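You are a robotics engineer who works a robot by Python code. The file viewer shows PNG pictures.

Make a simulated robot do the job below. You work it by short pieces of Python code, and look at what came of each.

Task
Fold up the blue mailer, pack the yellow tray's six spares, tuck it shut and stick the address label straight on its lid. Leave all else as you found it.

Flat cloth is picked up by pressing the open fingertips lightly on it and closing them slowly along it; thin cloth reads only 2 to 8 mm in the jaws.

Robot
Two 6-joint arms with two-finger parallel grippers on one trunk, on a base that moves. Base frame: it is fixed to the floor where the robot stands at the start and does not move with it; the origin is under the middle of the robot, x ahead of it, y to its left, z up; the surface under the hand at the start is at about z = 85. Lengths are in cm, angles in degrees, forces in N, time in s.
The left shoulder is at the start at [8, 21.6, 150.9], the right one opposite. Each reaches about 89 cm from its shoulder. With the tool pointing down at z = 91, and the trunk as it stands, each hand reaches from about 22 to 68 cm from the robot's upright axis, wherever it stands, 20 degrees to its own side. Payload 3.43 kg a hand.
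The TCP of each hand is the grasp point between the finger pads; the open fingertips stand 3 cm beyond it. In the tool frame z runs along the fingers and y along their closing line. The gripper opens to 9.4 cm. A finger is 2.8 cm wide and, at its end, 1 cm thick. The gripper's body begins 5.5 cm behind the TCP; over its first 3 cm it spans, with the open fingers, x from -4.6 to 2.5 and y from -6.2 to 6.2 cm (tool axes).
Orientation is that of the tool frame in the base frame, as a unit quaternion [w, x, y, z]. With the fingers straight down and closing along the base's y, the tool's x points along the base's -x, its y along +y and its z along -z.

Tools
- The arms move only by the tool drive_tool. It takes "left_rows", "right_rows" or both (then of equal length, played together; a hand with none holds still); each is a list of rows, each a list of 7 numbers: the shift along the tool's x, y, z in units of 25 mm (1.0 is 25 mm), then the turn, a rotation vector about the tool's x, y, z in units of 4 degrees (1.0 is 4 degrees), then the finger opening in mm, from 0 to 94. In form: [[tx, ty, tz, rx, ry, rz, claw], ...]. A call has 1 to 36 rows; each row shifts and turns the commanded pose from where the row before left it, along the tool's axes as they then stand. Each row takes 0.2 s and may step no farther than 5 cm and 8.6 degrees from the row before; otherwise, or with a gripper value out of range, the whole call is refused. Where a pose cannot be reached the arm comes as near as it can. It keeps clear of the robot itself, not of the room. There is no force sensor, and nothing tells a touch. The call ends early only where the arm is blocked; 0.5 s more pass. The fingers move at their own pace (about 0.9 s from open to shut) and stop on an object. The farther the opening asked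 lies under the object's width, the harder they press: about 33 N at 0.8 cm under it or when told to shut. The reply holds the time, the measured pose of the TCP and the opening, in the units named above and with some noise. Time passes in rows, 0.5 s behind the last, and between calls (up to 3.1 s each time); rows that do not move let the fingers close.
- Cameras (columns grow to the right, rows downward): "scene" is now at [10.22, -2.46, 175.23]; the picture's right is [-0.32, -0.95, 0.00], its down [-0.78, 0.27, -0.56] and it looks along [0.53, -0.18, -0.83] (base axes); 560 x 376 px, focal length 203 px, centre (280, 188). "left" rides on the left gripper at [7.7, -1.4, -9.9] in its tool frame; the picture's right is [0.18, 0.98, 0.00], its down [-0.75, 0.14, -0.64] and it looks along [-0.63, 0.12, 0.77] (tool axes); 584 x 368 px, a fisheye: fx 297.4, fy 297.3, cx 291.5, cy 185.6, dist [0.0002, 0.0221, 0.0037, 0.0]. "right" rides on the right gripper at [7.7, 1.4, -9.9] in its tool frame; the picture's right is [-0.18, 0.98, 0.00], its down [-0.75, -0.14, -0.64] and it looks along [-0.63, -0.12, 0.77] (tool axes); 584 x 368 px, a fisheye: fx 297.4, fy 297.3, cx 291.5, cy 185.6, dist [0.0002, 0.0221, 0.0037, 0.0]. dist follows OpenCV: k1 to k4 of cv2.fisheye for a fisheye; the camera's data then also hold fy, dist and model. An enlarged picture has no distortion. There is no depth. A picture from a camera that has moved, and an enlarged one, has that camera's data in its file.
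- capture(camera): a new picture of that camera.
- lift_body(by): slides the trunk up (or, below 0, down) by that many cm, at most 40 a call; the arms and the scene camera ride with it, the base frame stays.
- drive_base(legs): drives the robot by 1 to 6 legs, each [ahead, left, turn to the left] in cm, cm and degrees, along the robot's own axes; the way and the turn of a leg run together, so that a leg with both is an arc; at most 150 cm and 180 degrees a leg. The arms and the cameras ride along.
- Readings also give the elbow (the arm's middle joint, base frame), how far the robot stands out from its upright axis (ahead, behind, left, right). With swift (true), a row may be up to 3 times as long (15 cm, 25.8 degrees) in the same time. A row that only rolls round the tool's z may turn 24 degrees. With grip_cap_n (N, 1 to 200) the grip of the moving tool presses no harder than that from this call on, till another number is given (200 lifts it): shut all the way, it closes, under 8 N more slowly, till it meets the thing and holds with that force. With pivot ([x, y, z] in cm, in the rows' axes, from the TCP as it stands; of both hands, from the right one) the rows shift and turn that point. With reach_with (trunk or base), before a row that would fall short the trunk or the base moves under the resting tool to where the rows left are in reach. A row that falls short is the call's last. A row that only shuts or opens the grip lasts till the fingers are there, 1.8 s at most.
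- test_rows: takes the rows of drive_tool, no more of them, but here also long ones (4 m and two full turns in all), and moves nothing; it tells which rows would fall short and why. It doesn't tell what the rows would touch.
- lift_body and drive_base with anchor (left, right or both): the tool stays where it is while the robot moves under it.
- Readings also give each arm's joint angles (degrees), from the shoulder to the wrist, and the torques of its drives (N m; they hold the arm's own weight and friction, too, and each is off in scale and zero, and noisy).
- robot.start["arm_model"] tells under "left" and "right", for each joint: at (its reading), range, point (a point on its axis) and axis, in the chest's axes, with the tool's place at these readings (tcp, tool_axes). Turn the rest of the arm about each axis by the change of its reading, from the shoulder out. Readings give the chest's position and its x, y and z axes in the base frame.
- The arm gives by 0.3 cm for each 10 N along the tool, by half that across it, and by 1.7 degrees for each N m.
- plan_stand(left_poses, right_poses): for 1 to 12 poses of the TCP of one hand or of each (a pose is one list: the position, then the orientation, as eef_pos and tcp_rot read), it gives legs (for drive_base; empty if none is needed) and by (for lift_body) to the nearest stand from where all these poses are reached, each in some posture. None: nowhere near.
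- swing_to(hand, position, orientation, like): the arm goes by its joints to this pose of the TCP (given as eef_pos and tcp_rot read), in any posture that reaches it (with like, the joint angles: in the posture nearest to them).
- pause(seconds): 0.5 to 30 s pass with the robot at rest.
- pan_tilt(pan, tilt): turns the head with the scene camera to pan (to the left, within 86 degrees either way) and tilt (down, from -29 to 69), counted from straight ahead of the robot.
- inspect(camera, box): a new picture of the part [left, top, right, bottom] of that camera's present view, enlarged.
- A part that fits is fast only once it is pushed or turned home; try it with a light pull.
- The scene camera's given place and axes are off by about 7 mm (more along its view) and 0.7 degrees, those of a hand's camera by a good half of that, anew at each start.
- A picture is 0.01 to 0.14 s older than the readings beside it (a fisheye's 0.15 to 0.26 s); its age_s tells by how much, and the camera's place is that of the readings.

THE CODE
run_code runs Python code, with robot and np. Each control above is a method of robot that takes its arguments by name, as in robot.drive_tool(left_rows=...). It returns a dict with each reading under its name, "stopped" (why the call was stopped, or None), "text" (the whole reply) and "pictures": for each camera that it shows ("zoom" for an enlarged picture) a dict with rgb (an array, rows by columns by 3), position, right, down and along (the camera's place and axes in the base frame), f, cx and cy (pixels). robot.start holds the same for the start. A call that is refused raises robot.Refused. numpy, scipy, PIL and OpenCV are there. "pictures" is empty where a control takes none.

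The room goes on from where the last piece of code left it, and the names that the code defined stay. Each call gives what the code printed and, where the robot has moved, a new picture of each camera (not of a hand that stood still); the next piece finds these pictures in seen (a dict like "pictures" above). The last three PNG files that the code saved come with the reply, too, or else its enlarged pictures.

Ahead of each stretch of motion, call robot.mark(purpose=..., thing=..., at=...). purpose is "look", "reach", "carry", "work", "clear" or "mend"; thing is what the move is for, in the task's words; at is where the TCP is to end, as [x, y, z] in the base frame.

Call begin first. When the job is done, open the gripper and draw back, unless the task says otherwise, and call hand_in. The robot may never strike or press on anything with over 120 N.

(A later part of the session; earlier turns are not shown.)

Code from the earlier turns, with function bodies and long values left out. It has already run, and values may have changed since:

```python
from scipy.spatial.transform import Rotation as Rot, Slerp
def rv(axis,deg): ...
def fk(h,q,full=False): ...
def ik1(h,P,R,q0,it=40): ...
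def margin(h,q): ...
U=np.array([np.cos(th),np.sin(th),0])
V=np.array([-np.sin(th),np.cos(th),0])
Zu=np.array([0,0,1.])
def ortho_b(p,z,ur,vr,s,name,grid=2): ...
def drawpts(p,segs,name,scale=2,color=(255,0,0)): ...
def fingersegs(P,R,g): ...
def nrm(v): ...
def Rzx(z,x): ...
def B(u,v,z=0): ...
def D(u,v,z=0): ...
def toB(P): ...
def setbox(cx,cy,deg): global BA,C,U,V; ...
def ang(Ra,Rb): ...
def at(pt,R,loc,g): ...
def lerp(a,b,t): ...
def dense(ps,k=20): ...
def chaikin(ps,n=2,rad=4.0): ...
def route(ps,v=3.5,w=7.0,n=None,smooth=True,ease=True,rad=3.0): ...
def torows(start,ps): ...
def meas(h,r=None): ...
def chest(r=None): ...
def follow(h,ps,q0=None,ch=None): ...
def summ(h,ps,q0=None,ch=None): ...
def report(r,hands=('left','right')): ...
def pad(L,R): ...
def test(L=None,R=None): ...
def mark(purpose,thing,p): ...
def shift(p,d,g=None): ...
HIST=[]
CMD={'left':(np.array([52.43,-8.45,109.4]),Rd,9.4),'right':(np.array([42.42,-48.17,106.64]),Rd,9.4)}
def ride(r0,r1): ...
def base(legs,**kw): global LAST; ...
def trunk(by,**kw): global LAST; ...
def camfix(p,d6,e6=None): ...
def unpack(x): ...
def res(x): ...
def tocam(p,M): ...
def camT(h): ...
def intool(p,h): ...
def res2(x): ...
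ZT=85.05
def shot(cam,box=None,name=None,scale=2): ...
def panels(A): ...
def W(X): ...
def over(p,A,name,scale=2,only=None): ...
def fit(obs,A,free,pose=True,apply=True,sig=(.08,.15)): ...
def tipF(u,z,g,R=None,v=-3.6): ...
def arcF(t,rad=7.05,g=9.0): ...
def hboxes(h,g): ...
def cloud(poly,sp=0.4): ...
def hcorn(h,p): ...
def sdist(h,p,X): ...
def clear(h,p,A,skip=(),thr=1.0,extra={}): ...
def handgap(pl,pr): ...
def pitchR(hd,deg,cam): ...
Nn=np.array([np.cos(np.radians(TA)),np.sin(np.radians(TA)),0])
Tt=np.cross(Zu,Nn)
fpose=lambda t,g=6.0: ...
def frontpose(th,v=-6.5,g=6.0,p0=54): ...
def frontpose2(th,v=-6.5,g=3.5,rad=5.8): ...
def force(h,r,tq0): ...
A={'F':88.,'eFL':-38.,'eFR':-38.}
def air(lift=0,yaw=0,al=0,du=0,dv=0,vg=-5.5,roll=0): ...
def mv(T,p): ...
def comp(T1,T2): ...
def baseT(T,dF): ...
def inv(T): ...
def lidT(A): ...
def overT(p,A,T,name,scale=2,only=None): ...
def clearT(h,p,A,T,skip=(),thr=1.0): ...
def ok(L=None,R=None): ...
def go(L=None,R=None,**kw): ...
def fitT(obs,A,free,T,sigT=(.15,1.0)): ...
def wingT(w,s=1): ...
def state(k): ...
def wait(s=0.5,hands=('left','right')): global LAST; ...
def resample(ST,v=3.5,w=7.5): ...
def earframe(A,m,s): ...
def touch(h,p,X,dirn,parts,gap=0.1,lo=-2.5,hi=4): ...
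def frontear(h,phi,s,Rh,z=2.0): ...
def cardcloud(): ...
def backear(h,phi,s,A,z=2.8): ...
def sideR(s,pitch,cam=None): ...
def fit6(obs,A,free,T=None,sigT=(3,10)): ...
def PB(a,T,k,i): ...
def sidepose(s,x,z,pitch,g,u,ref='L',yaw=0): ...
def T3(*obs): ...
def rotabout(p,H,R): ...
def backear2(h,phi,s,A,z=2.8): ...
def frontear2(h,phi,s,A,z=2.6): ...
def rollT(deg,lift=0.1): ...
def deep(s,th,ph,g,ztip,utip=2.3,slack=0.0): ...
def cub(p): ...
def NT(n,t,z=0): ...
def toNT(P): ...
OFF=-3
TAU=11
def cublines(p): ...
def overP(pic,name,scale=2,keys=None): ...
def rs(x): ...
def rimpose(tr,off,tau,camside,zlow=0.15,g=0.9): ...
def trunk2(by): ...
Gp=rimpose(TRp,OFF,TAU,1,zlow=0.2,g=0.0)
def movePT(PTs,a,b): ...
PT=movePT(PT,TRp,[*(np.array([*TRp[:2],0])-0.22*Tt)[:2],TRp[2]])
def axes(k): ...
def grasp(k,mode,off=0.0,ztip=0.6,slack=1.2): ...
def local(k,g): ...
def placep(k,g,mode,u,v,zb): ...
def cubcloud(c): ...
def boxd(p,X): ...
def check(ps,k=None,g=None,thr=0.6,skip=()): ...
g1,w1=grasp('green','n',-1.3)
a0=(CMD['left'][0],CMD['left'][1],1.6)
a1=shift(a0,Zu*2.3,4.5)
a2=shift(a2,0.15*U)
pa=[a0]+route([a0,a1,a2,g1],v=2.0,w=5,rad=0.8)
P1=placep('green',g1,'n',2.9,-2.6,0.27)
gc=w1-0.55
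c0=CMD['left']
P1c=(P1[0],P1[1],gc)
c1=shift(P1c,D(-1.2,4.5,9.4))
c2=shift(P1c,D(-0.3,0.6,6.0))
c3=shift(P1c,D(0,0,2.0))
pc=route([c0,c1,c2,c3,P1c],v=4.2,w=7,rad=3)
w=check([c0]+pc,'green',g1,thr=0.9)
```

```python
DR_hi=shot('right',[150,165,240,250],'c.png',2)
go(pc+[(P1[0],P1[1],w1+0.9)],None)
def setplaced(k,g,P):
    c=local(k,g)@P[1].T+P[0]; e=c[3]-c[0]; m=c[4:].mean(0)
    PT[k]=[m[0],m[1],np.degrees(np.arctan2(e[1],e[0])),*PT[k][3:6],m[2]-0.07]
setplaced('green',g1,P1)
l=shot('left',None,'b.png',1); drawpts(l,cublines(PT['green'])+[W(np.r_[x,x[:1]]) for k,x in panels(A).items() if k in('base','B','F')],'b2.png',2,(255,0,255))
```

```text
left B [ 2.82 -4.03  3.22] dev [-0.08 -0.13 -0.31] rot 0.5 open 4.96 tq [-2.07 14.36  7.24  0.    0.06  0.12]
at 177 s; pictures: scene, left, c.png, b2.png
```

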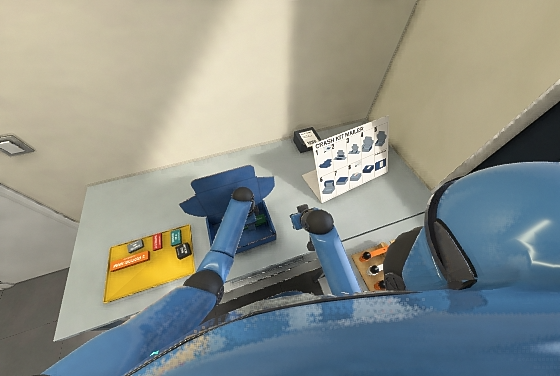

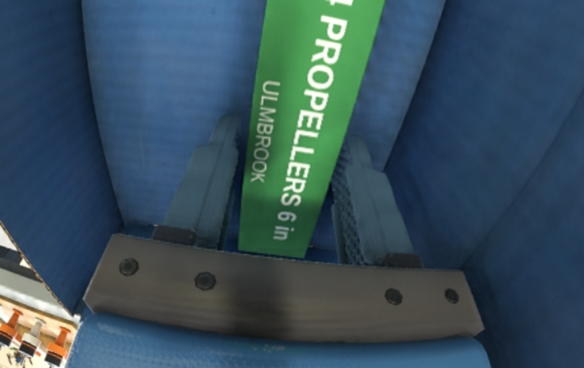

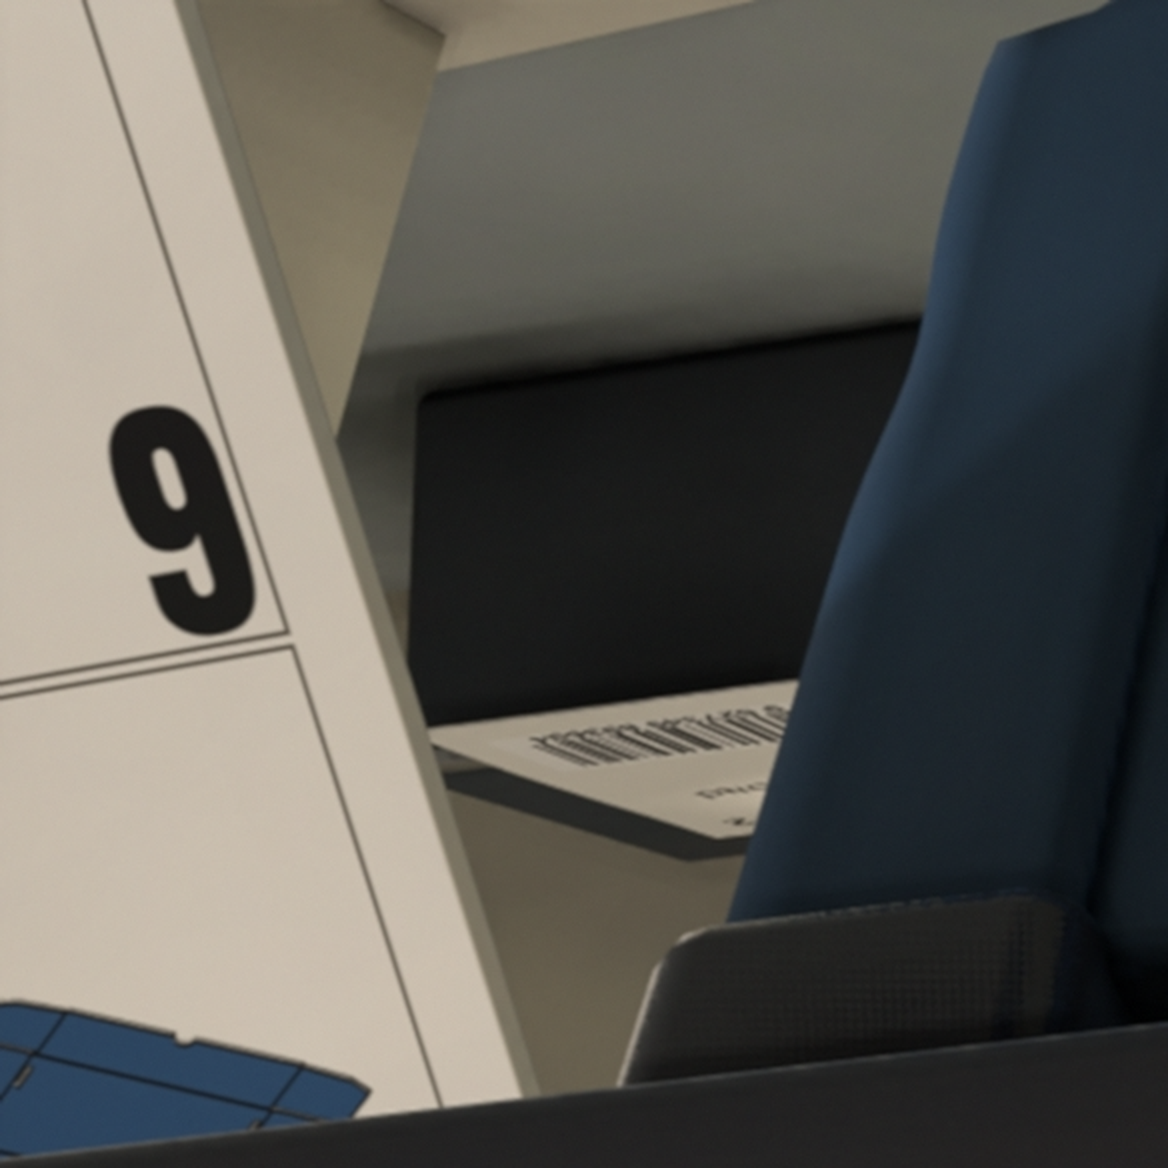

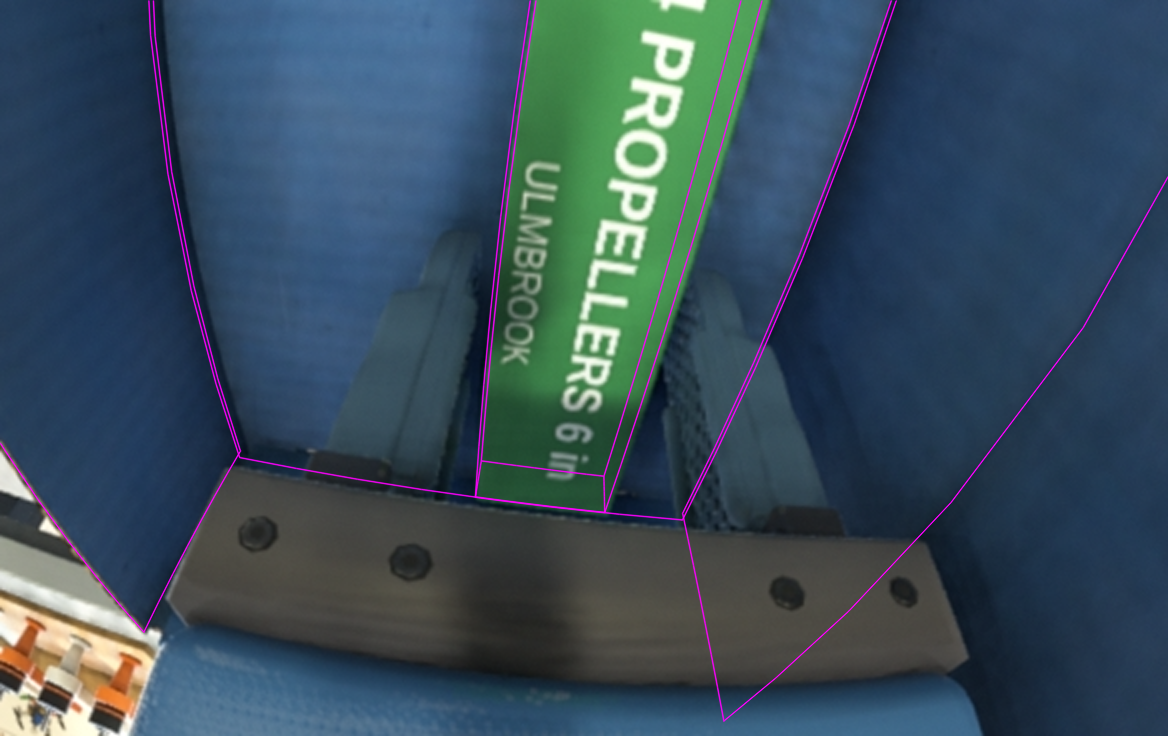

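```python
CMD['left']=shift(CMD['left'],-0.15*Zu)
def setz(p,z): return (np.array([p[0][0],p[0][1],ZT+z+3]),p[1],p[2])
def fetch(g,zup=3.0,du=-1.5):
    c0=CMD['left']; b=toB(c0[0])
    w1_=setz(c0,max(zup,b[2]-3+2.2))
    vv=max(b[1]+0.5,7.5); fr=lambda f:lerp(c0,g,f)
    m=fr(0.25); w2=(B(min(b[0],1.0)+du*0,vv,12.9),m[1],m[2])
    m=fr(0.6); w3=(B((toB(g[0])[0]+0)*0.5,max(17.0,toB(g[0])[1]-14),12.9),m[1],g[2])
    w4=setz(g,4.6)
    return route([c0,w1_,w2,w3,w4,g],v=4.2,w=8,rad=2.0)
g2,w2=grasp('orange','n',-1.5)
pa=fetch(g2); summ('left',pa); w=check([CMD['left']]+pa,thr=0.9); print([toB(a[0]).round(1).tolist() for a in pa])
```

```text
left 16 rows err 0.00 margin 5@7 dq 8 elbowz 111 wristz 109 minJ6 88 q@ [   0.    8.  102.   -0. -110.  -90.] qend [  31.   21.   67.    0.  -88. -120.]
{'D/rail': (0.74, 0.0), 'green/f-': (0.45, 0.0), 'table/f+': (0.38, 0.0), 'green/f+': (0.44, 0.5), 'orange/f-': (0.6, 15.0), 'grey/f+': (0.49, 15.5)}
[[2.9, -3.8, 4.9], [2.5, -1.6, 7.3], [2.0, 1.7, 9.4], [1.4, 5.0, 11.3], [1.1, 8.7, 12.6], [1.1, 12.6, 12.9], [1.2, 16.5, 12.9], [1.3, 20.4, 12.9], [1.4, 24.3, 12.9], [1.5, 28.2, 12.8], [1.7, 32.0, 12.2], [2.1, 35.7, 10.9], [2.5, 39.4, 9.5], [2.8, 42.9, 7.9], [3.0, 44.5, 5.2], [3.0, 44.5, 3.6]]
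at 177 s; pictures: none, as the robot has not moved
```

```python
mark('reach','orange rotor arm',g2[0])
go(pa+[(g2[0],g2[1],w2-0.55)],None)
l=shot('left',None,'b.png',1); overP(l,'b2.png',2)
def deliver(P,gc,lead=0.0,trail=0.0):
    c0=CMD['left']; Pc=(P[0],P[1],gc); b=toB(P[0]); b0=toB(c0[0]); fr=lambda f:lerp(c0,Pc,f)
    w1_=setz(c0,4.2)
    m=fr(0.45); w2=(B(b0[0]*0.4+min(b[0],1.0)*0.6,max(min(b0[1]-5,17.5+lead),15.5+lead),13.0),m[1],gc)
    m=fr(0.92); w3=(B(b[0]*0.7,min(b[1]+4.5,8.6-trail),12.9),m[1],gc)
    w4=shift(Pc,D(-0.1*b[0],0.3 if b[1]<5 else -0.2,4.5))
    return route([c0,w1_,w2,w3,w4,Pc],v=4.2,w=8,rad=2.0)
P2=placep('orange',g2,'n',2.85,-2.6,0.2+1.5+0.1)
pc=deliver(P2,w2-0.55,lead=5.5,trail=7.5); summ('left',pc); w=check([CMD['left']]+pc,'orange',g2,thr=0.9); print([toB(a[0]).round(1).tolist() for a in pc])
```

```text
left B [ 2.96 44.08  4.01] dev [-0.06 -0.42  0.41] rot 0.3 open 3.47 tq [-2.44 15.58  7.58  0.09 -0.07  0.19]
left 16 rows err 0.00 margin 6@7 dq 8 elbowz 111 wristz 111 minJ6 90 q@ [  -1.    9.  101.   -0. -109.  -88.] qend [-30.  21.  69.  -0. -90. -59.]
{'table/f+': (0.6, 0.0), 'orange>green': (0.1, 16.0), 'D/rail': (0.89, 16.0), 'green/f+': (0.36, 16.0)}
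[[3.0, 44.5, 5.2], [2.9, 42.4, 7.5], [2.7, 38.7, 8.8], [2.5, 34.9, 9.8], [2.3, 31.1, 10.8], [2.0, 27.3, 11.8], [1.9, 23.5, 12.7], [1.8, 19.6, 13.0], [1.9, 15.6, 13.0], [1.9, 11.7, 13.0], [1.9, 7.8, 12.9], [2.0, 3.8, 12.9], [2.1, 0.0, 12.1], [2.5, -3.0, 9.8], [2.8, -4.0, 6.6], [2.8, -4.1, 5.1]]
at 181 s; pictures: scene, left, b2.png
```

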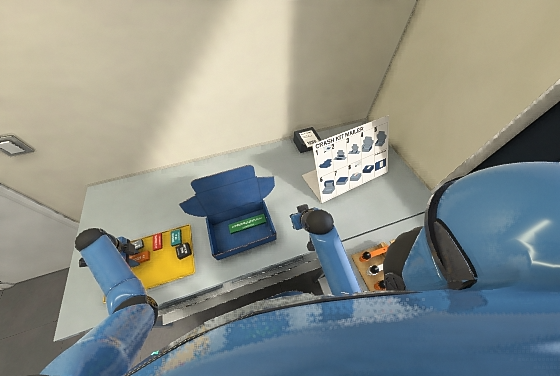

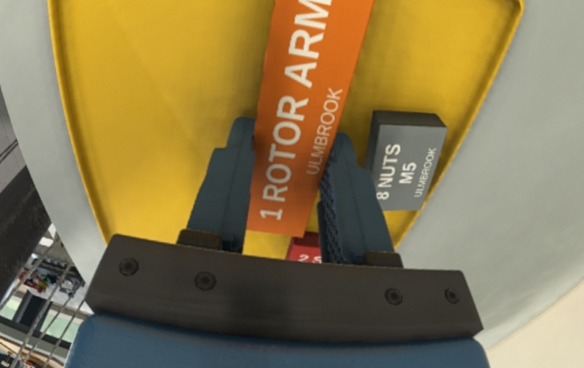

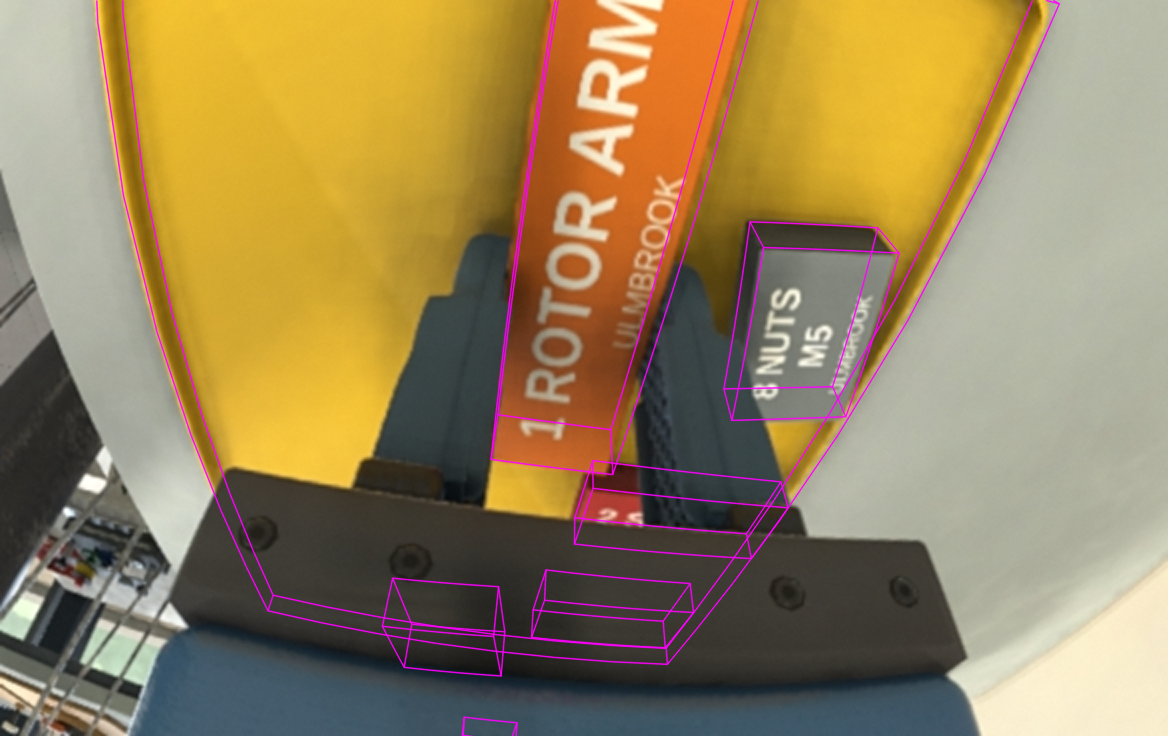

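```python
for h,c in zip(HIST[-6:],[None,Gp,g1,shift(g1,10*Zu),P1,g2]):
    if c is None: continue
    m=meas('left',h); r=np.degrees(Rot.from_matrix(m[1]@c[1].T).as_rotvec())
    print(h['time'],(toB(m[0])-toB(c[0])).round(2),np.array([r@U,r@V,r[2]]).round(2),h['chest position'],h['chest axes'][2])
rr=robot.capture(camera='left'); print(rr.keys())
```

```text
167.6 [ 0.08 -0.14  0.01] [-0.04  0.64 -0.29] [9.26, -1.73, 136.89] [0.0003, 0.0002, 1.0]
171.4 [ 0.22 -0.09  0.1 ] [-0.01  0.16 -0.12] [9.25, -1.74, 136.89] [0.0002, 0.0, 1.0]
173.2 [ 0.02 -0.1  -0.11] [-0.01  0.16 -0.12] [9.19, -1.85, 146.7] [0.0003, 0.0, 1.0]
176.5 [-0.08 -0.13 -0.31] [ 0.22  0.26 -0.31] [9.18, -1.87, 146.7] [0.0003, -0.0001, 1.0]
181.0 [-0.06 -0.42  0.41] [-0.01  0.16 -0.23] [9.17, -1.85, 146.71] [0.0002, 0.0001, 1.0]
dict_keys(['stopped', 'text', 'taken', 'pictures'])
at 181 s; pictures: none, as the robot has not moved
```

```python
def camdev(h,n=4):
    o=[]
    for i in range(n):
        p=robot.capture(camera=h)['pictures'][h]; c=CMD[h]
        o.append(toB(np.array(p['position']))-toB(c[0]+c[1]@np.array([7.7,-1.4 if h=='left' else 1.4,-9.9])))
    return np.array(o)
print(camdev('left').round(2)); print(camdev('right',2).round(2))
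```

```text
[[-0.09 -0.37  0.31]
 [-0.09 -0.37  0.31]
 [-0.09 -0.37  0.31]
 [-0.09 -0.37  0.31]]
[[-0.1   0.09  0.13]
 [-0.1   0.09  0.13]]
at 181 s; pictures: none, as the robot has not moved
```

```python
g2m=shift(g2,D(0,-0.3,0.25))
P2=placep('orange',g2m,'n',2.85,-2.6,0.2+1.5+0.1)
pc=deliver(P2,w2-0.55,lead=5.5,trail=7.5)
mark('carry','orange rotor arm',P2[0])
go(pc+[P2[:2]+(w2-0.55,),(P2[0],P2[1],w2+0.9)],None)
setplaced('orange',g2m,P2)
l=shot('left',None,'b.png',1); overP(l,'b2.png',2,['green','orange'])
g3,w3=grasp('grey','n',0)
pa=fetch(g3,zup=4.5); summ('left',pa); w=check([CMD['left']]+pa,thr=0.9)
```

```text
left B [ 2.79 -4.48  5.41] dev [-0.06 -0.08  0.1 ] rot 0.2 open 4.48 tq [-2.69 14.3   8.3   0.13 -0.05  0.14]
left 16 rows err 0.00 margin 6@5 dq 10 elbowz 112 wristz 109 minJ6 81 q@ [ -10.   10.   99.    0. -109.  -76.] qend [  27.   32.   49.    0.  -81. -105.]
{'green/f+': (0.63, 0.0), 'orange/f+': (0.43, 0.5), 'grey/f+': (0.6, 15.5), 'rim/f+': (-0.4, 16.0), 'table/f+': (0.6, 16.0)}
at 185 s; pictures: scene, left, b2.png
```

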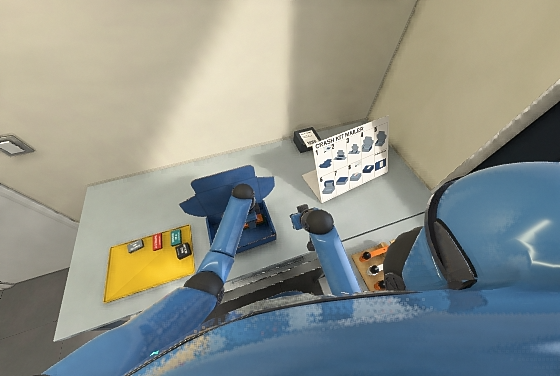

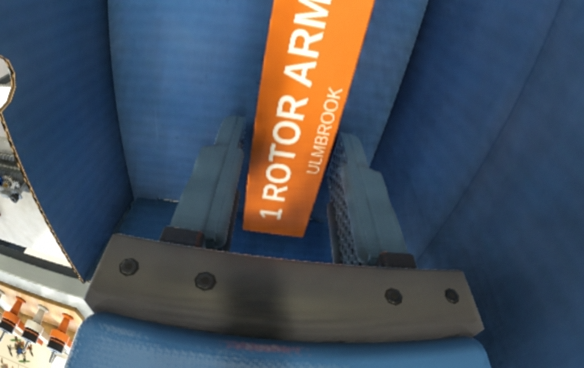

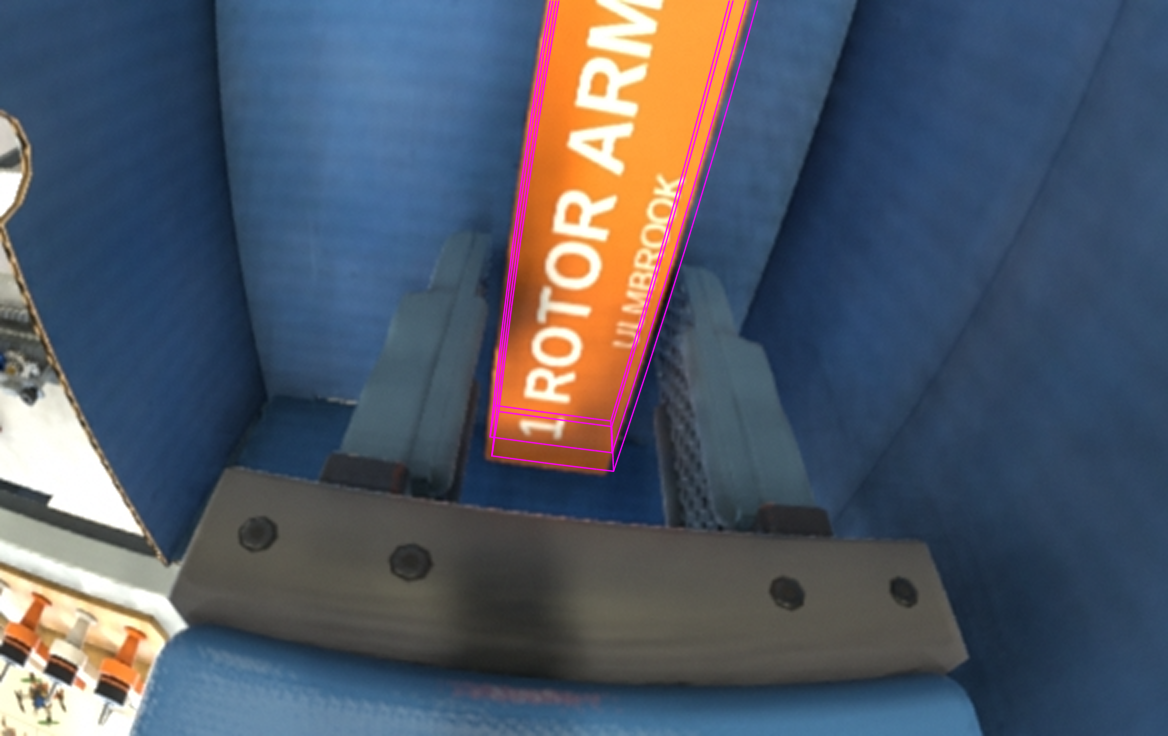

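```python
g3,w3=grasp('grey','t',-0.2)
pa=fetch(g3,zup=4.5); summ('left',pa); w=check([CMD['left']]+pa,thr=0.9)
if min(v[0] for v in w.values())>0.3:
    mark('reach','grey box of nuts',g3[0])
    go(pa+[g3,(g3[0],g3[1],w3-0.55)],None)
    l=shot('left',None,'b.png',1); overP(l,'b2.png',2)
    P3=placep('grey',g3,'t',-2.6,-6.6,0.3)
    pc=deliver(P3,w3-0.55,lead=2.5,trail=3); summ('left',pc); w=check([CMD['left']]+pc,'grey',g3,thr=0.9)
```

```text
left 17 rows err 0.00 margin 6@5 dq 10 elbowz 112 wristz 109 minJ6 81 q@ [  -9.   10.   99.    0. -109.  -45.] qend [ 27.  31.  50.   0. -81. -15.]
{'green/f+': (0.63, 0.0), 'orange/f+': (0.43, 0.5), 'grey/f-': (0.6, 16.5), 'table/f+': (0.6, 17.0)}
left B [ 8.76 44.36  3.8 ] dev [-0.08 -0.03  0.2 ] rot 0.5 open 5.49 tq [-2.78 17.39  7.6   0.04 -0.07  0.13]
left 17 rows err 0.00 margin 5@8 dq 10 elbowz 111 wristz 109 minJ6 85 q@ [  -6.    8.  102.   -0. -110.   12.] qend [-37.  15.  75.  -0. -90.  37.]
{'table/f+': (0.56, 17.0), 'grey>rim': (0.75, 0.0)}
at 190 s; pictures: scene, left, b2.png
```

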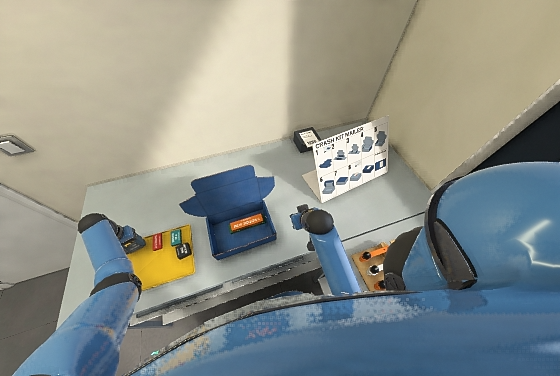

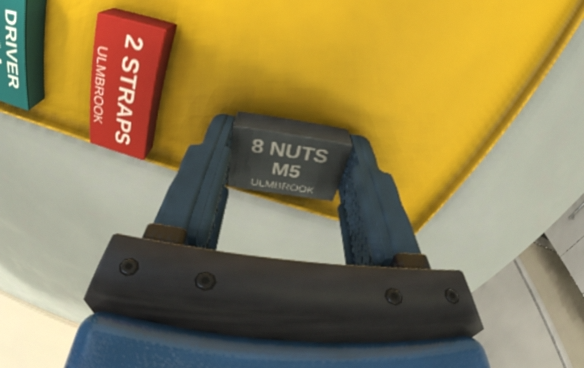

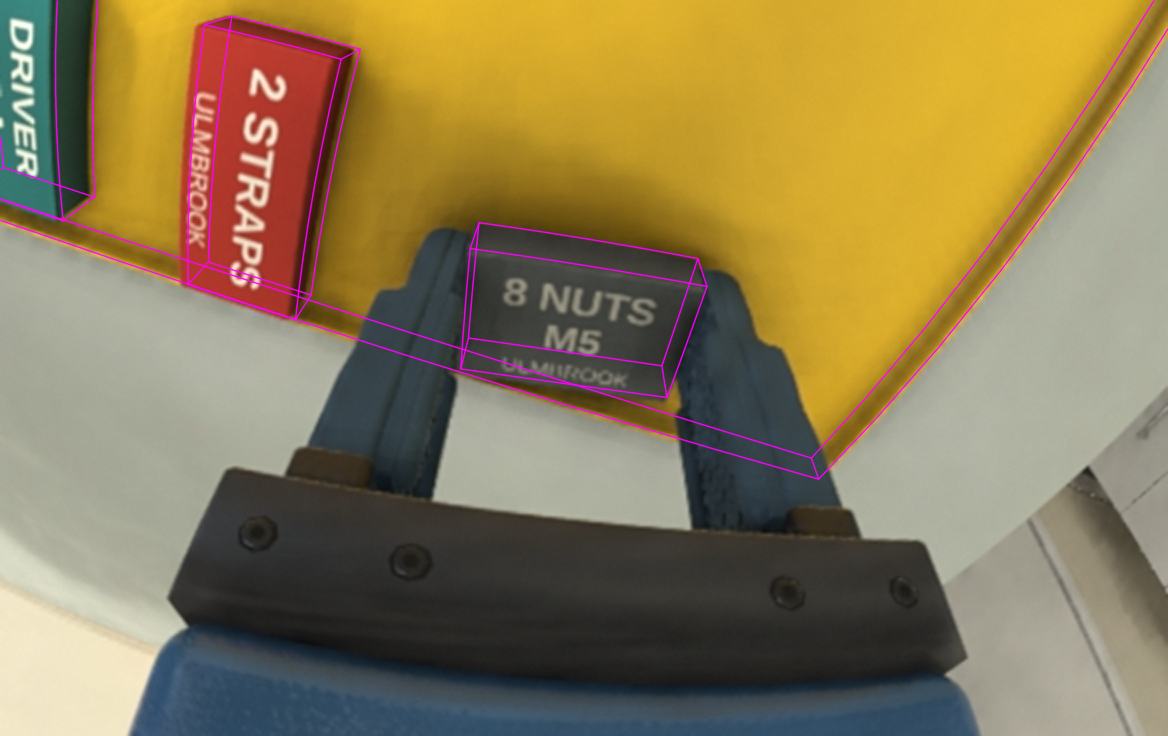

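```python
mark('carry','grey box of nuts',P3[0])
go(pc+[P3[:2]+(w3-0.55,),(P3[0],P3[1],w3+0.8)],None)
setplaced('grey',g3,P3)
l=shot('left',None,'b.png',1); overP(l,'b1.png',1,['green','orange','grey'])
g4,w4=grasp('red','t',0)
pa=fetch(g4,zup=4.0); summ('left',pa); w=check([CMD['left']]+pa,thr=0.9)
if min(v[0] for v in w.values())>0.3:
    mark('reach','red pack of straps',g4[0])
    go(pa+[g4,(g4[0],g4[1],w4-0.55)],None)
    l=shot('left',None,'b.png',1); overP(l,'b2.png',2)
    P4=placep('red',g4,'t',-3.25,0.3,0.3)
    pc=deliver(P4,w4-0.55,lead=2.0,trail=2); summ('left',pc); w=check([CMD['left']]+pc,'red',g4,thr=0.9)
```

```text
left B [-2.76 -6.68  3.64] dev [ 0.04 -0.08  0.08] rot 0.4 open 6.32 tq [-2.8  13.02  7.68  0.05 -0.01  0.12]
left 14 rows err 0.00 margin 5@5 dq 8 elbowz 111 wristz 109 minJ6 87 q@ [ -13.    6.  104.    0. -110.   14.] qend [ 19.  23.  64.   0. -87. -19.]
{'sR/f-u': (0.87, 0.0), 'grey/f-': (0.4, 0.0), 'table/f+': (0.56, 0.0), 'red/f+': (0.6, 13.5)}
left B [ 8.03 35.7   3.81] dev [-0.   -0.08  0.21] rot 0.5 open 3.26 tq [-2.23 15.67  7.56  0.01 -0.06  0.1 ]
left 13 rows err 0.00 margin 5@7 dq 9 elbowz 111 wristz 109 minJ6 90 q@ [ -13.    6.  104.   -0. -110.   13.] qend [-29.   8.  85.  -0. -93.  30.]
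{'table/f+': (0.56, 13.0), 'red>rim': (0.47, 0.0), 'red>orange': (0.54, 11.5), 'red>green': (0.55, 12.0)}
at 199 s; pictures: scene, left, b1.png, b2.png
```

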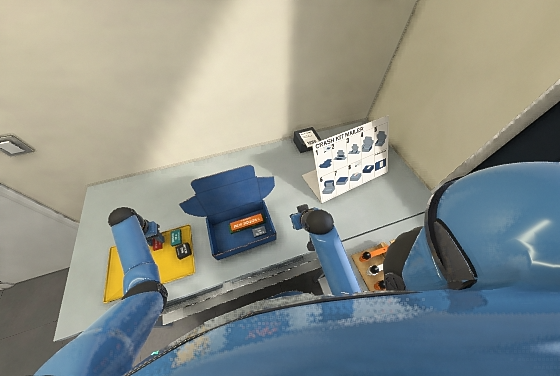

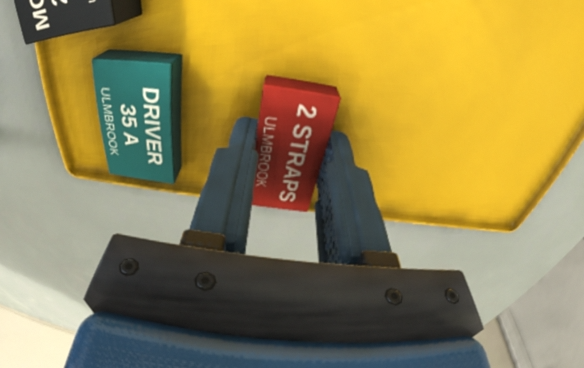

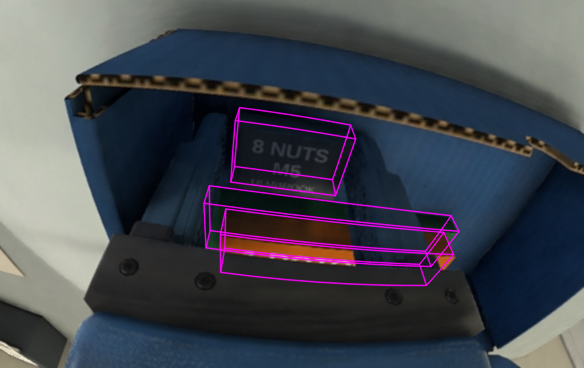

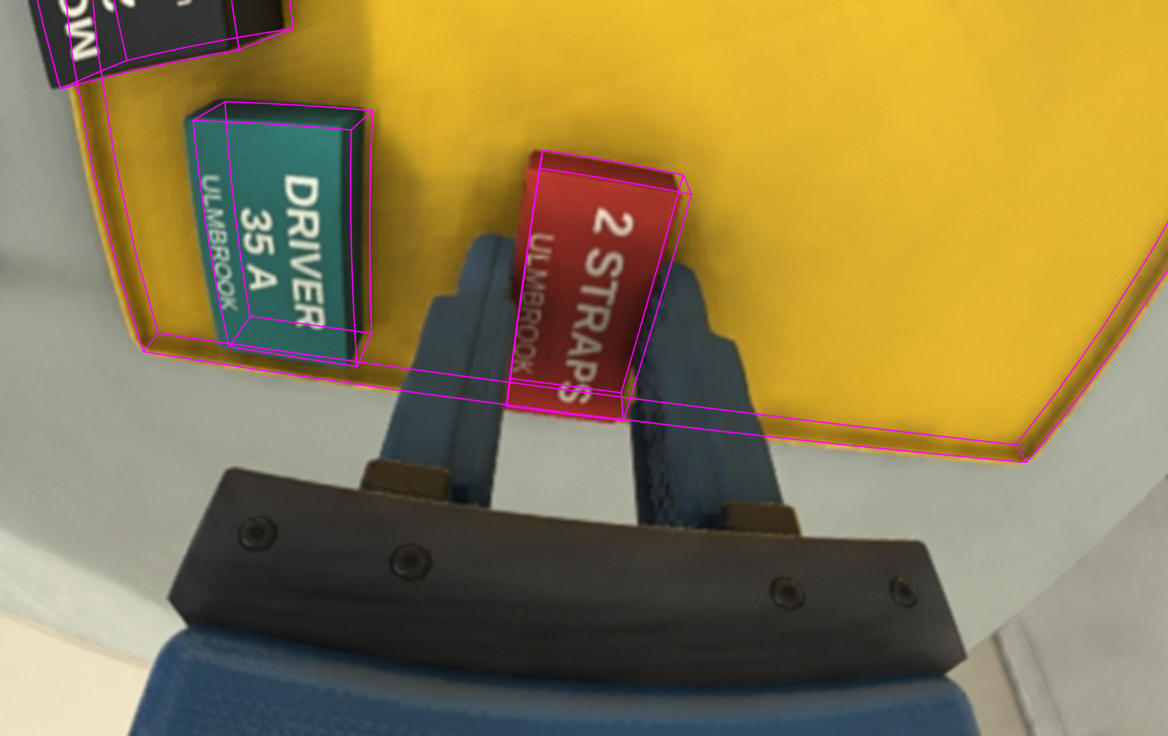

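```python
P4=placep('red',g4,'t',-3.35,0.3,0.32)
pc=deliver(P4,w4-0.55,lead=2.0,trail=2)
mark('carry','red pack of straps',P4[0])
go(pc+[P4[:2]+(w4-0.55,),(P4[0],P4[1],w4+0.8)],None)
setplaced('red',g4,P4)
l=shot('left',None,'b.png',1); overP(l,'b1.png',1,['green','orange','grey','red'])
PT['teal'][:2]=list((np.array([*PT['teal'][:2],0])-0.12*Tt)[:2])
g5,w5=grasp('teal','t',0)
pa=fetch(g5,zup=4.0); summ('left',pa); w=check([CMD['left']]+pa,thr=1.2)
if min(v[0] for v in w.values())>0.3:
    mark('reach','teal driver',g5[0])
    go(pa+[g5,(g5[0],g5[1],w5-0.55)],None)
    l=shot('left',None,'b.png',1); overP(l,'b2.png',2)
    P5=placep('teal',g5,'t',-3.3,6.5,0.32)
    pc=deliver(P5,w5-0.55,lead=2.0,trail=1.2); summ('left',pc); w=check([CMD['left']]+pc,'teal',g5,thr=1.2)
```

```text
left B [-3.47  0.09  3.69] dev [-0.12 -0.21  0.11] rot 0.4 open 4.17 tq [-2.29 10.81  6.91  0.08 -0.05  0.18]
left 11 rows err 0.00 margin 5@4 dq 7 elbowz 111 wristz 109 minJ6 89 q@ [ -12.    7.  102.   -0. -110.   12.] qend [ 10.  18.  72.  -0. -89. -11.]
{'grey/f-': (1.06, 0.0), 'red/f-': (0.4, 0.0), 'table/f+': (0.58, 0.0), 'wL/dark': (0.46, 7.5), 'teal/f+': (0.6, 10.5)}
left B [ 7.16 27.86  3.66] dev [-0.01 -0.07  0.06] rot 0.3 open 3.86 tq [-1.86 12.63  7.58  0.01 -0.02  0.17]
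left 11 rows err 0.00 margin 5@5 dq 8 elbowz 111 wristz 109 minJ6 92 q@ [  -8.    6.  104.   -0. -110.    8.] qend [-21.   3.  90.  -0. -94.  22.]
{'table/f+': (0.58, 11.0), 'teal>black': (1.03, 1.5), 'teal>orange': (0.86, 9.5), 'teal>green': (0.81, 10.0)}
at 206 s; pictures: scene, left, b1.png, b2.png
```

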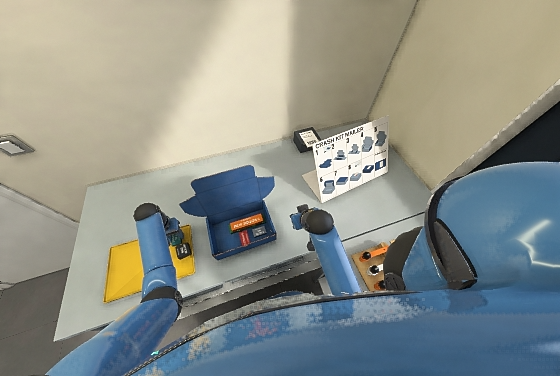

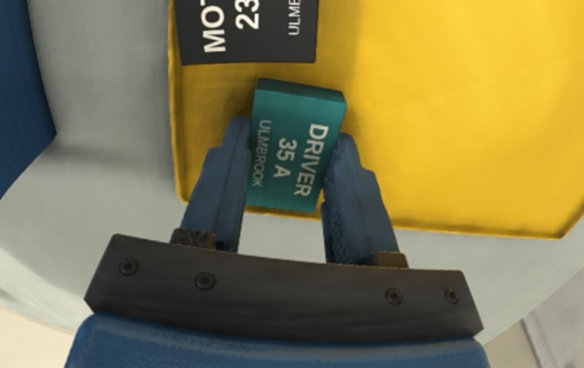

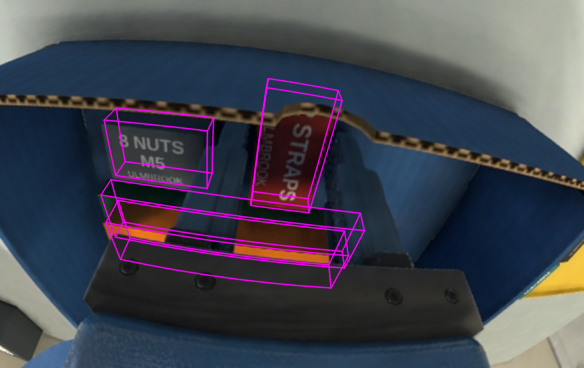

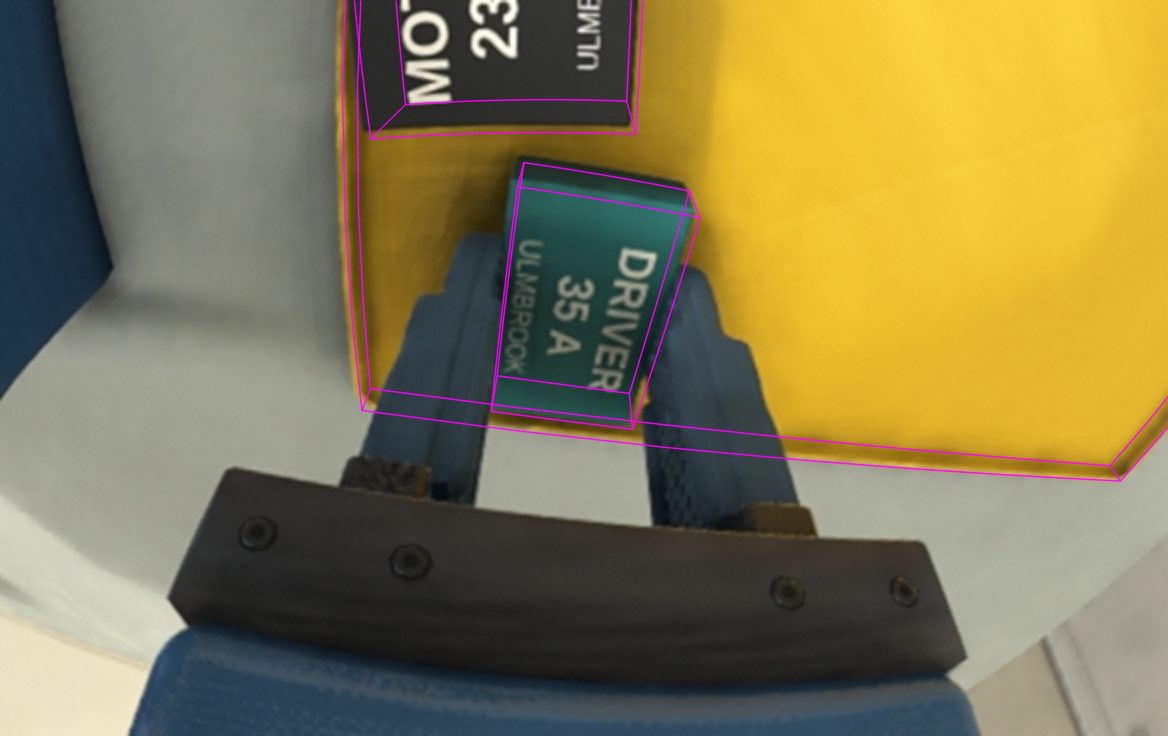

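```python
mark('carry','teal driver',P5[0])
go(pc+[P5[:2]+(w5-0.55,),(P5[0],P5[1],w5+0.8)],None)
setplaced('teal',g5,P5)
l=shot('left',None,'b.png',1); overP(l,'b1.png',1,['green','orange','grey','red','teal'])
PT['black'][:2]=list((np.array([*PT['black'][:2],0])-0.12*Tt-0.1*Nn)[:2])
g6,w6=grasp('black','t',0,ztip=1.3)
c0=CMD['left']; fr=lambda f:lerp(c0,g6,f)
pa=route([c0,setz(c0,5),(B(-2.5,7.8,12.9),fr(.3)[1],fr(.3)[2]),(B(-1,18.5,12.9),fr(.7)[1],g6[2]),setz(g6,5.5),g6],v=4.2,w=8,rad=2)
summ('left',pa); w=check([CMD['left']]+pa,thr=1.0)
if min(v[0] for v in w.values())>0.24:
    mark('reach','black motor',g6[0])
    go(pa+[g6,(g6[0],g6[1],w6-0.55)],None)
    l=shot('left',None,'b.png',1); overP(l,'b2.png',2)
```

```text
left B [-3.34  6.22  3.7 ] dev [-0.04 -0.28  0.12] rot 0.4 open 4.76 tq [-2.15 10.03  8.09  0.01 -0.01  0.15]
left 9 rows err 0.00 margin 5@3 dq 6 elbowz 111 wristz 110 minJ6 95 q@ [ -12.    4.  106.   -0. -110.   16.] qend [  8.   5.  90.  -0. -95.   1.]
{'teal/f+': (0.4, 0.0), 'table/f+': (0.58, 0.0), 'sL/f+': (0.93, 2.5), 'black/f+': (0.6, 8.5), 'rim/f-': (0.3, 9.0)}
left B [-0.35 25.14  4.48] dev [-0.2  -0.1   0.18] rot 0.3 open 4.86 tq [-2.54 10.12  7.44  0.12  0.    0.17]
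at 212 s; pictures: scene, left, b1.png, b2.png
```

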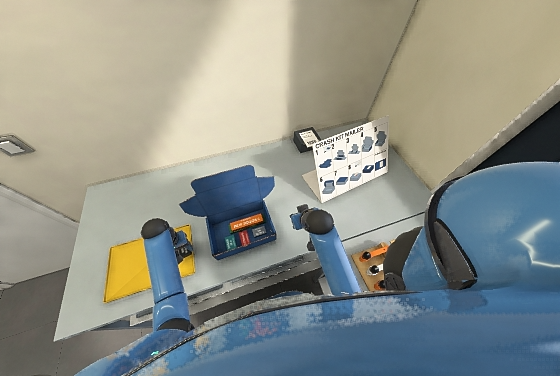

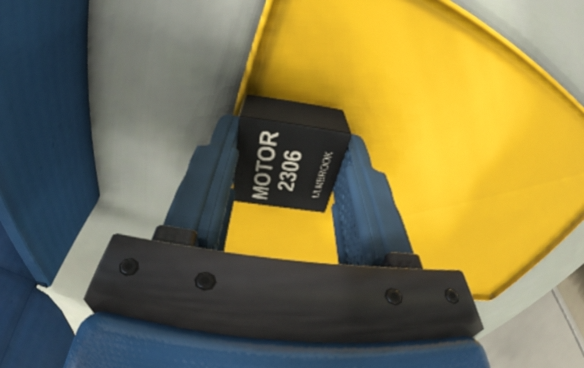

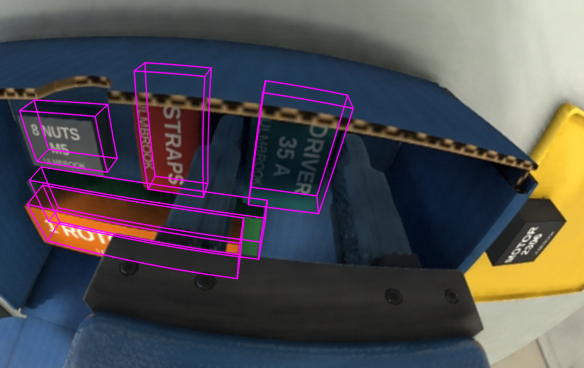

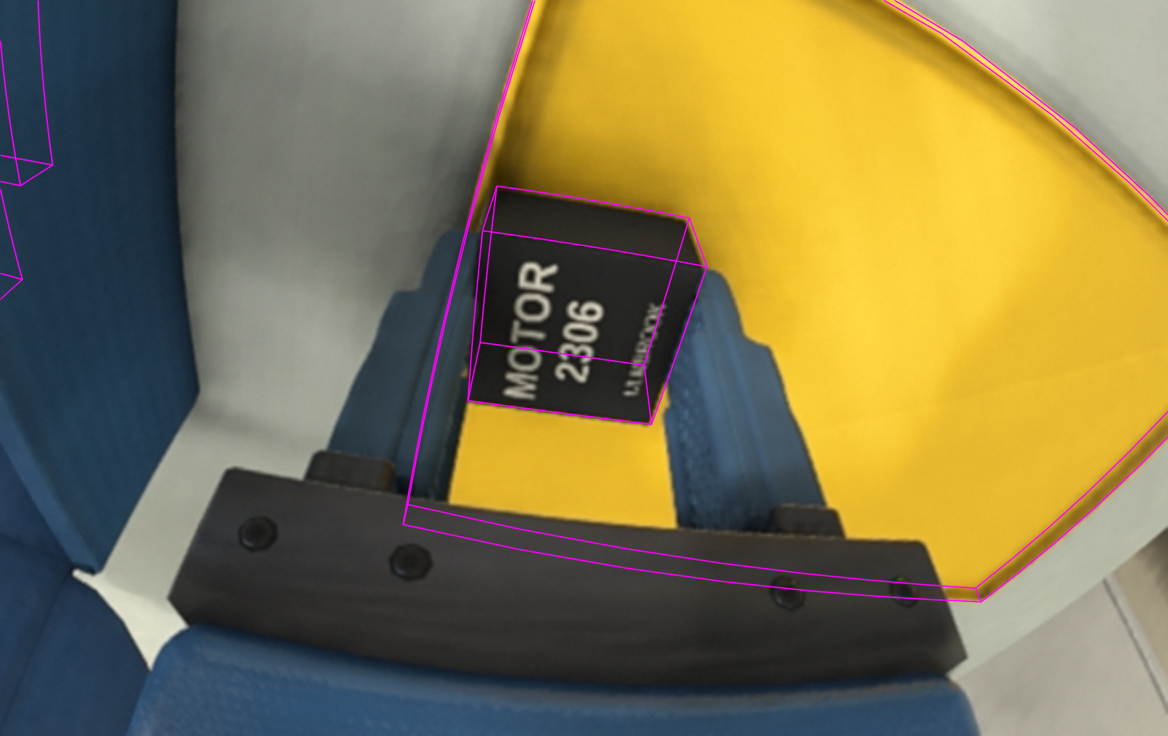

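```python
g6m=shift(g6,D(-0.05,-0.05,0.1))
P6=placep('black',g6m,'n',4.1,8.45,0.27); P6=rotabout(P6,B(4.1-2.45,8.45,0.27),rv(V,-4))
gc=w6-0.55; c0=CMD['left']; P6c=(P6[0],P6[1],gc); fr=lambda f:lerp(c0,P6c,f)
wp=[c0,(setz(c0,4.5)[0],fr(.08)[1],gc),(B(0.5,19.5,13.6),fr(.5)[1],gc),(B(1.5,9.0,13.6),fr(.9)[1],gc),(P6[0]+D(-1.0,-0.1,5.0),P6[1],gc),(P6[0]+D(-.05,0,2.0),P6[1],gc),P6c]
pc=route(wp,v=3.8,w=8.2,rad=2); summ('left',pc); w=check([c0]+pc+[(P6[0],P6[1],w6+0.55)],'black',g6m,thr=1.2)
```

```text
left 15 rows err 0.00 margin 6@7 dq 7 elbowz 111 wristz 110 minJ6 89 q@ [  -6.    6.  105.   -1. -109.  -45.] qend [-16.  11.  82.  -1. -89. -73.]
{'rim/f-': (0.3, 0.0), 'black>rim': (0.5, 0.0), 'black>iL': (0.62, 12.0), 'black>oL': (0.88, 11.5), 'black>sL': (0.61, 12.0), 'black>eBL': (1.06, 12.0), 'D/rail': (0.37, 15.0), 'wL/rail': (0.85, 15.0), 'black>green': (0.38, 14.0), 'B/f+u': (0.54, 16.0), 'teal/f-': (0.27, 16.0)}
at 212 s; pictures: none, as the robot has not moved
```

```python
sh=D(0.05,0.12,0); P6=shift(P6,sh); P6c=shift(P6c,sh)
wp=wp[:4]+[shift(x,sh) for x in wp[4:]]
pc=route(wp,v=3.6,w=8.2,rad=2)
mark('carry','black motor',P6[0])
go(pc+[P6c,(P6[0],P6[1],w6+0.55)],None)
setplaced('black',g6m,P6)
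l=shot('left',None,'b.png',1); overP(l,'b1.png',2,['green','orange','grey','red','teal','black'])
```

```text
left B [3.81 8.45 4.65] dev [-0.01 -0.18  0.17] rot 0.4 open 5.51 tq [-2.37 11.73  7.91 -0.03  0.08  0.17]
at 216 s; pictures: scene, left, b1.png
```

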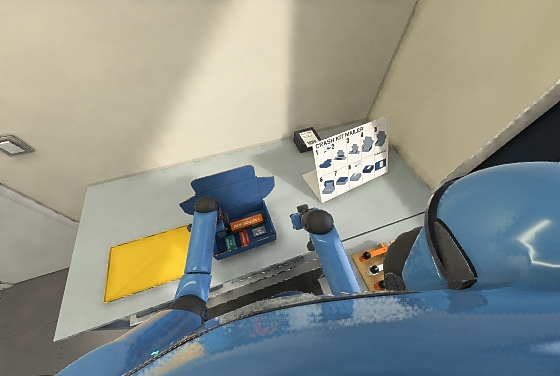

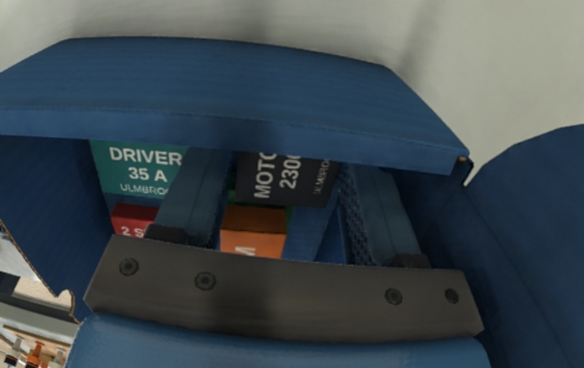

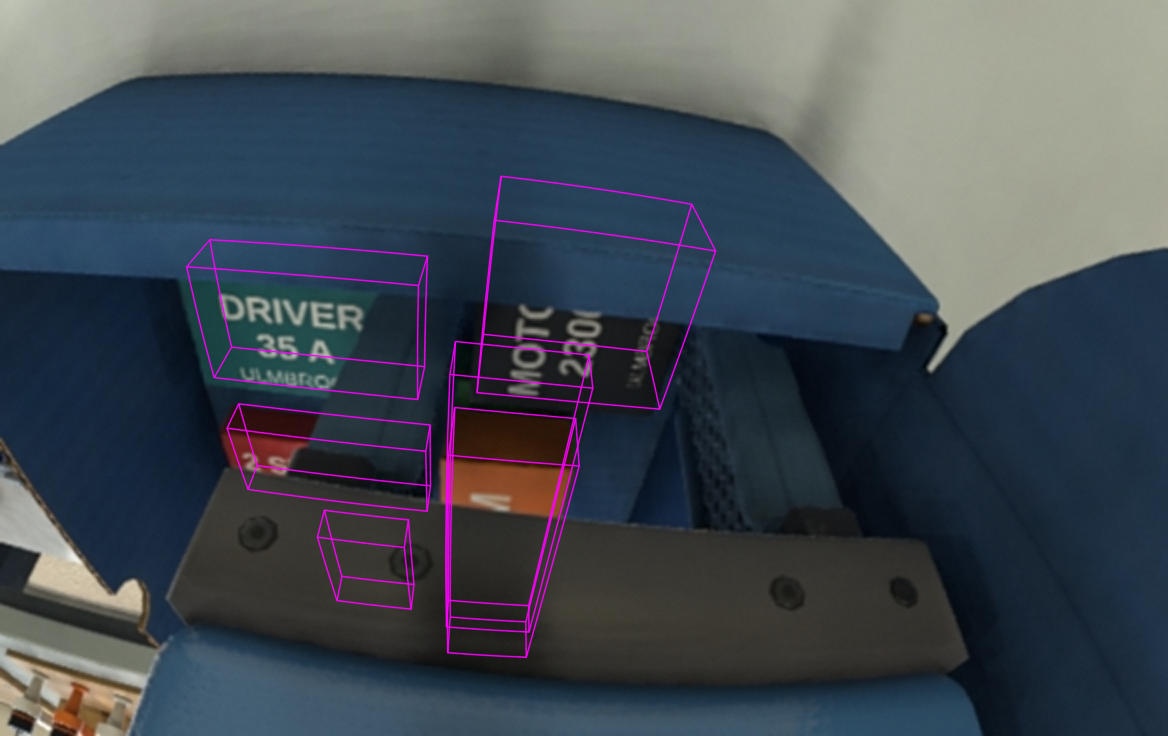

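```python
TRc=PT['tray'][:3]
G=rimpose(TRc,OFF,TAU,1,zlow=0.2,g=2.4)
pre=shift(G,Zu*12.0); c0=CMD['left']
u1=shift(c0,c0[1][:,2]*-4.5); u2=(B(1.5,9.5,13.0),lerp(c0,pre,.4)[1],4.5)
pa=route([c0,u1,u2,pre],v=4.2,w=8,rad=2); summ('left',pa); w=check([c0]+pa,thr=1.0)
TRb=[97.3,18.0,-10.3]
Gb=rimpose(TRb,OFF,TAU,1,zlow=0.2,g=0.0)
cp,cr=chest(); q=follow('left',pa)[-1]['q']
push=route([(G[0],G[1],0.0),Gb],v=2.8,w=5); summ('left',push,q,(cp-10*Zu,cr))
if min(v[0] for v in w.values())>0.2:
    mark('reach','yellow tray',G[0])
    go(pa,None)
    zb=shot('scene',[185,190,290,270],'a.png',2)
    l=shot('left',None,'b.png',1); overP(l,'b1.png',2,['tray'])
```

```text
left 11 rows err 0.00 margin 9@10 dq 10 elbowz 110 wristz 112 minJ6 92 q@ [  33.   -9.  124.    6. -106. -120.] qend [  33.   -9.  124.    6. -106. -120.]
{'B/f+u': (0.49, 0.0), 'D/rail': (0.32, 0.0), 'wL/rail': (0.72, 0.0), 'teal/f-': (0.32, 0.0), 'black/f+': (0.07, 0.0)}
left 15 rows err 0.01 margin 13@0 dq 11 elbowz 100 wristz 109 minJ6 74 q@ [  31.   -8.  120.    6. -102. -120.] qend [  11.   48.   37.    2.  -74. -101.]
at 216 s; pictures: none, as the robot has not moved
```

```python
mark('reach','yellow tray',G[0])
go(pa,None)
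zb=shot('scene',[185,190,290,270],'a.png',2)
l=shot('left',None,'b.png',1); overP(l,'b1.png',2,['tray'])
```

```text
left B [-10.4   35.61  15.74] dev [-0.03  0.03  0.32] rot 0.3 open 2.52 tq [-2.47  6.66  7.53  0.15  0.22  0.21]
at 219 s; pictures: scene, left, a.png, b1.png
```

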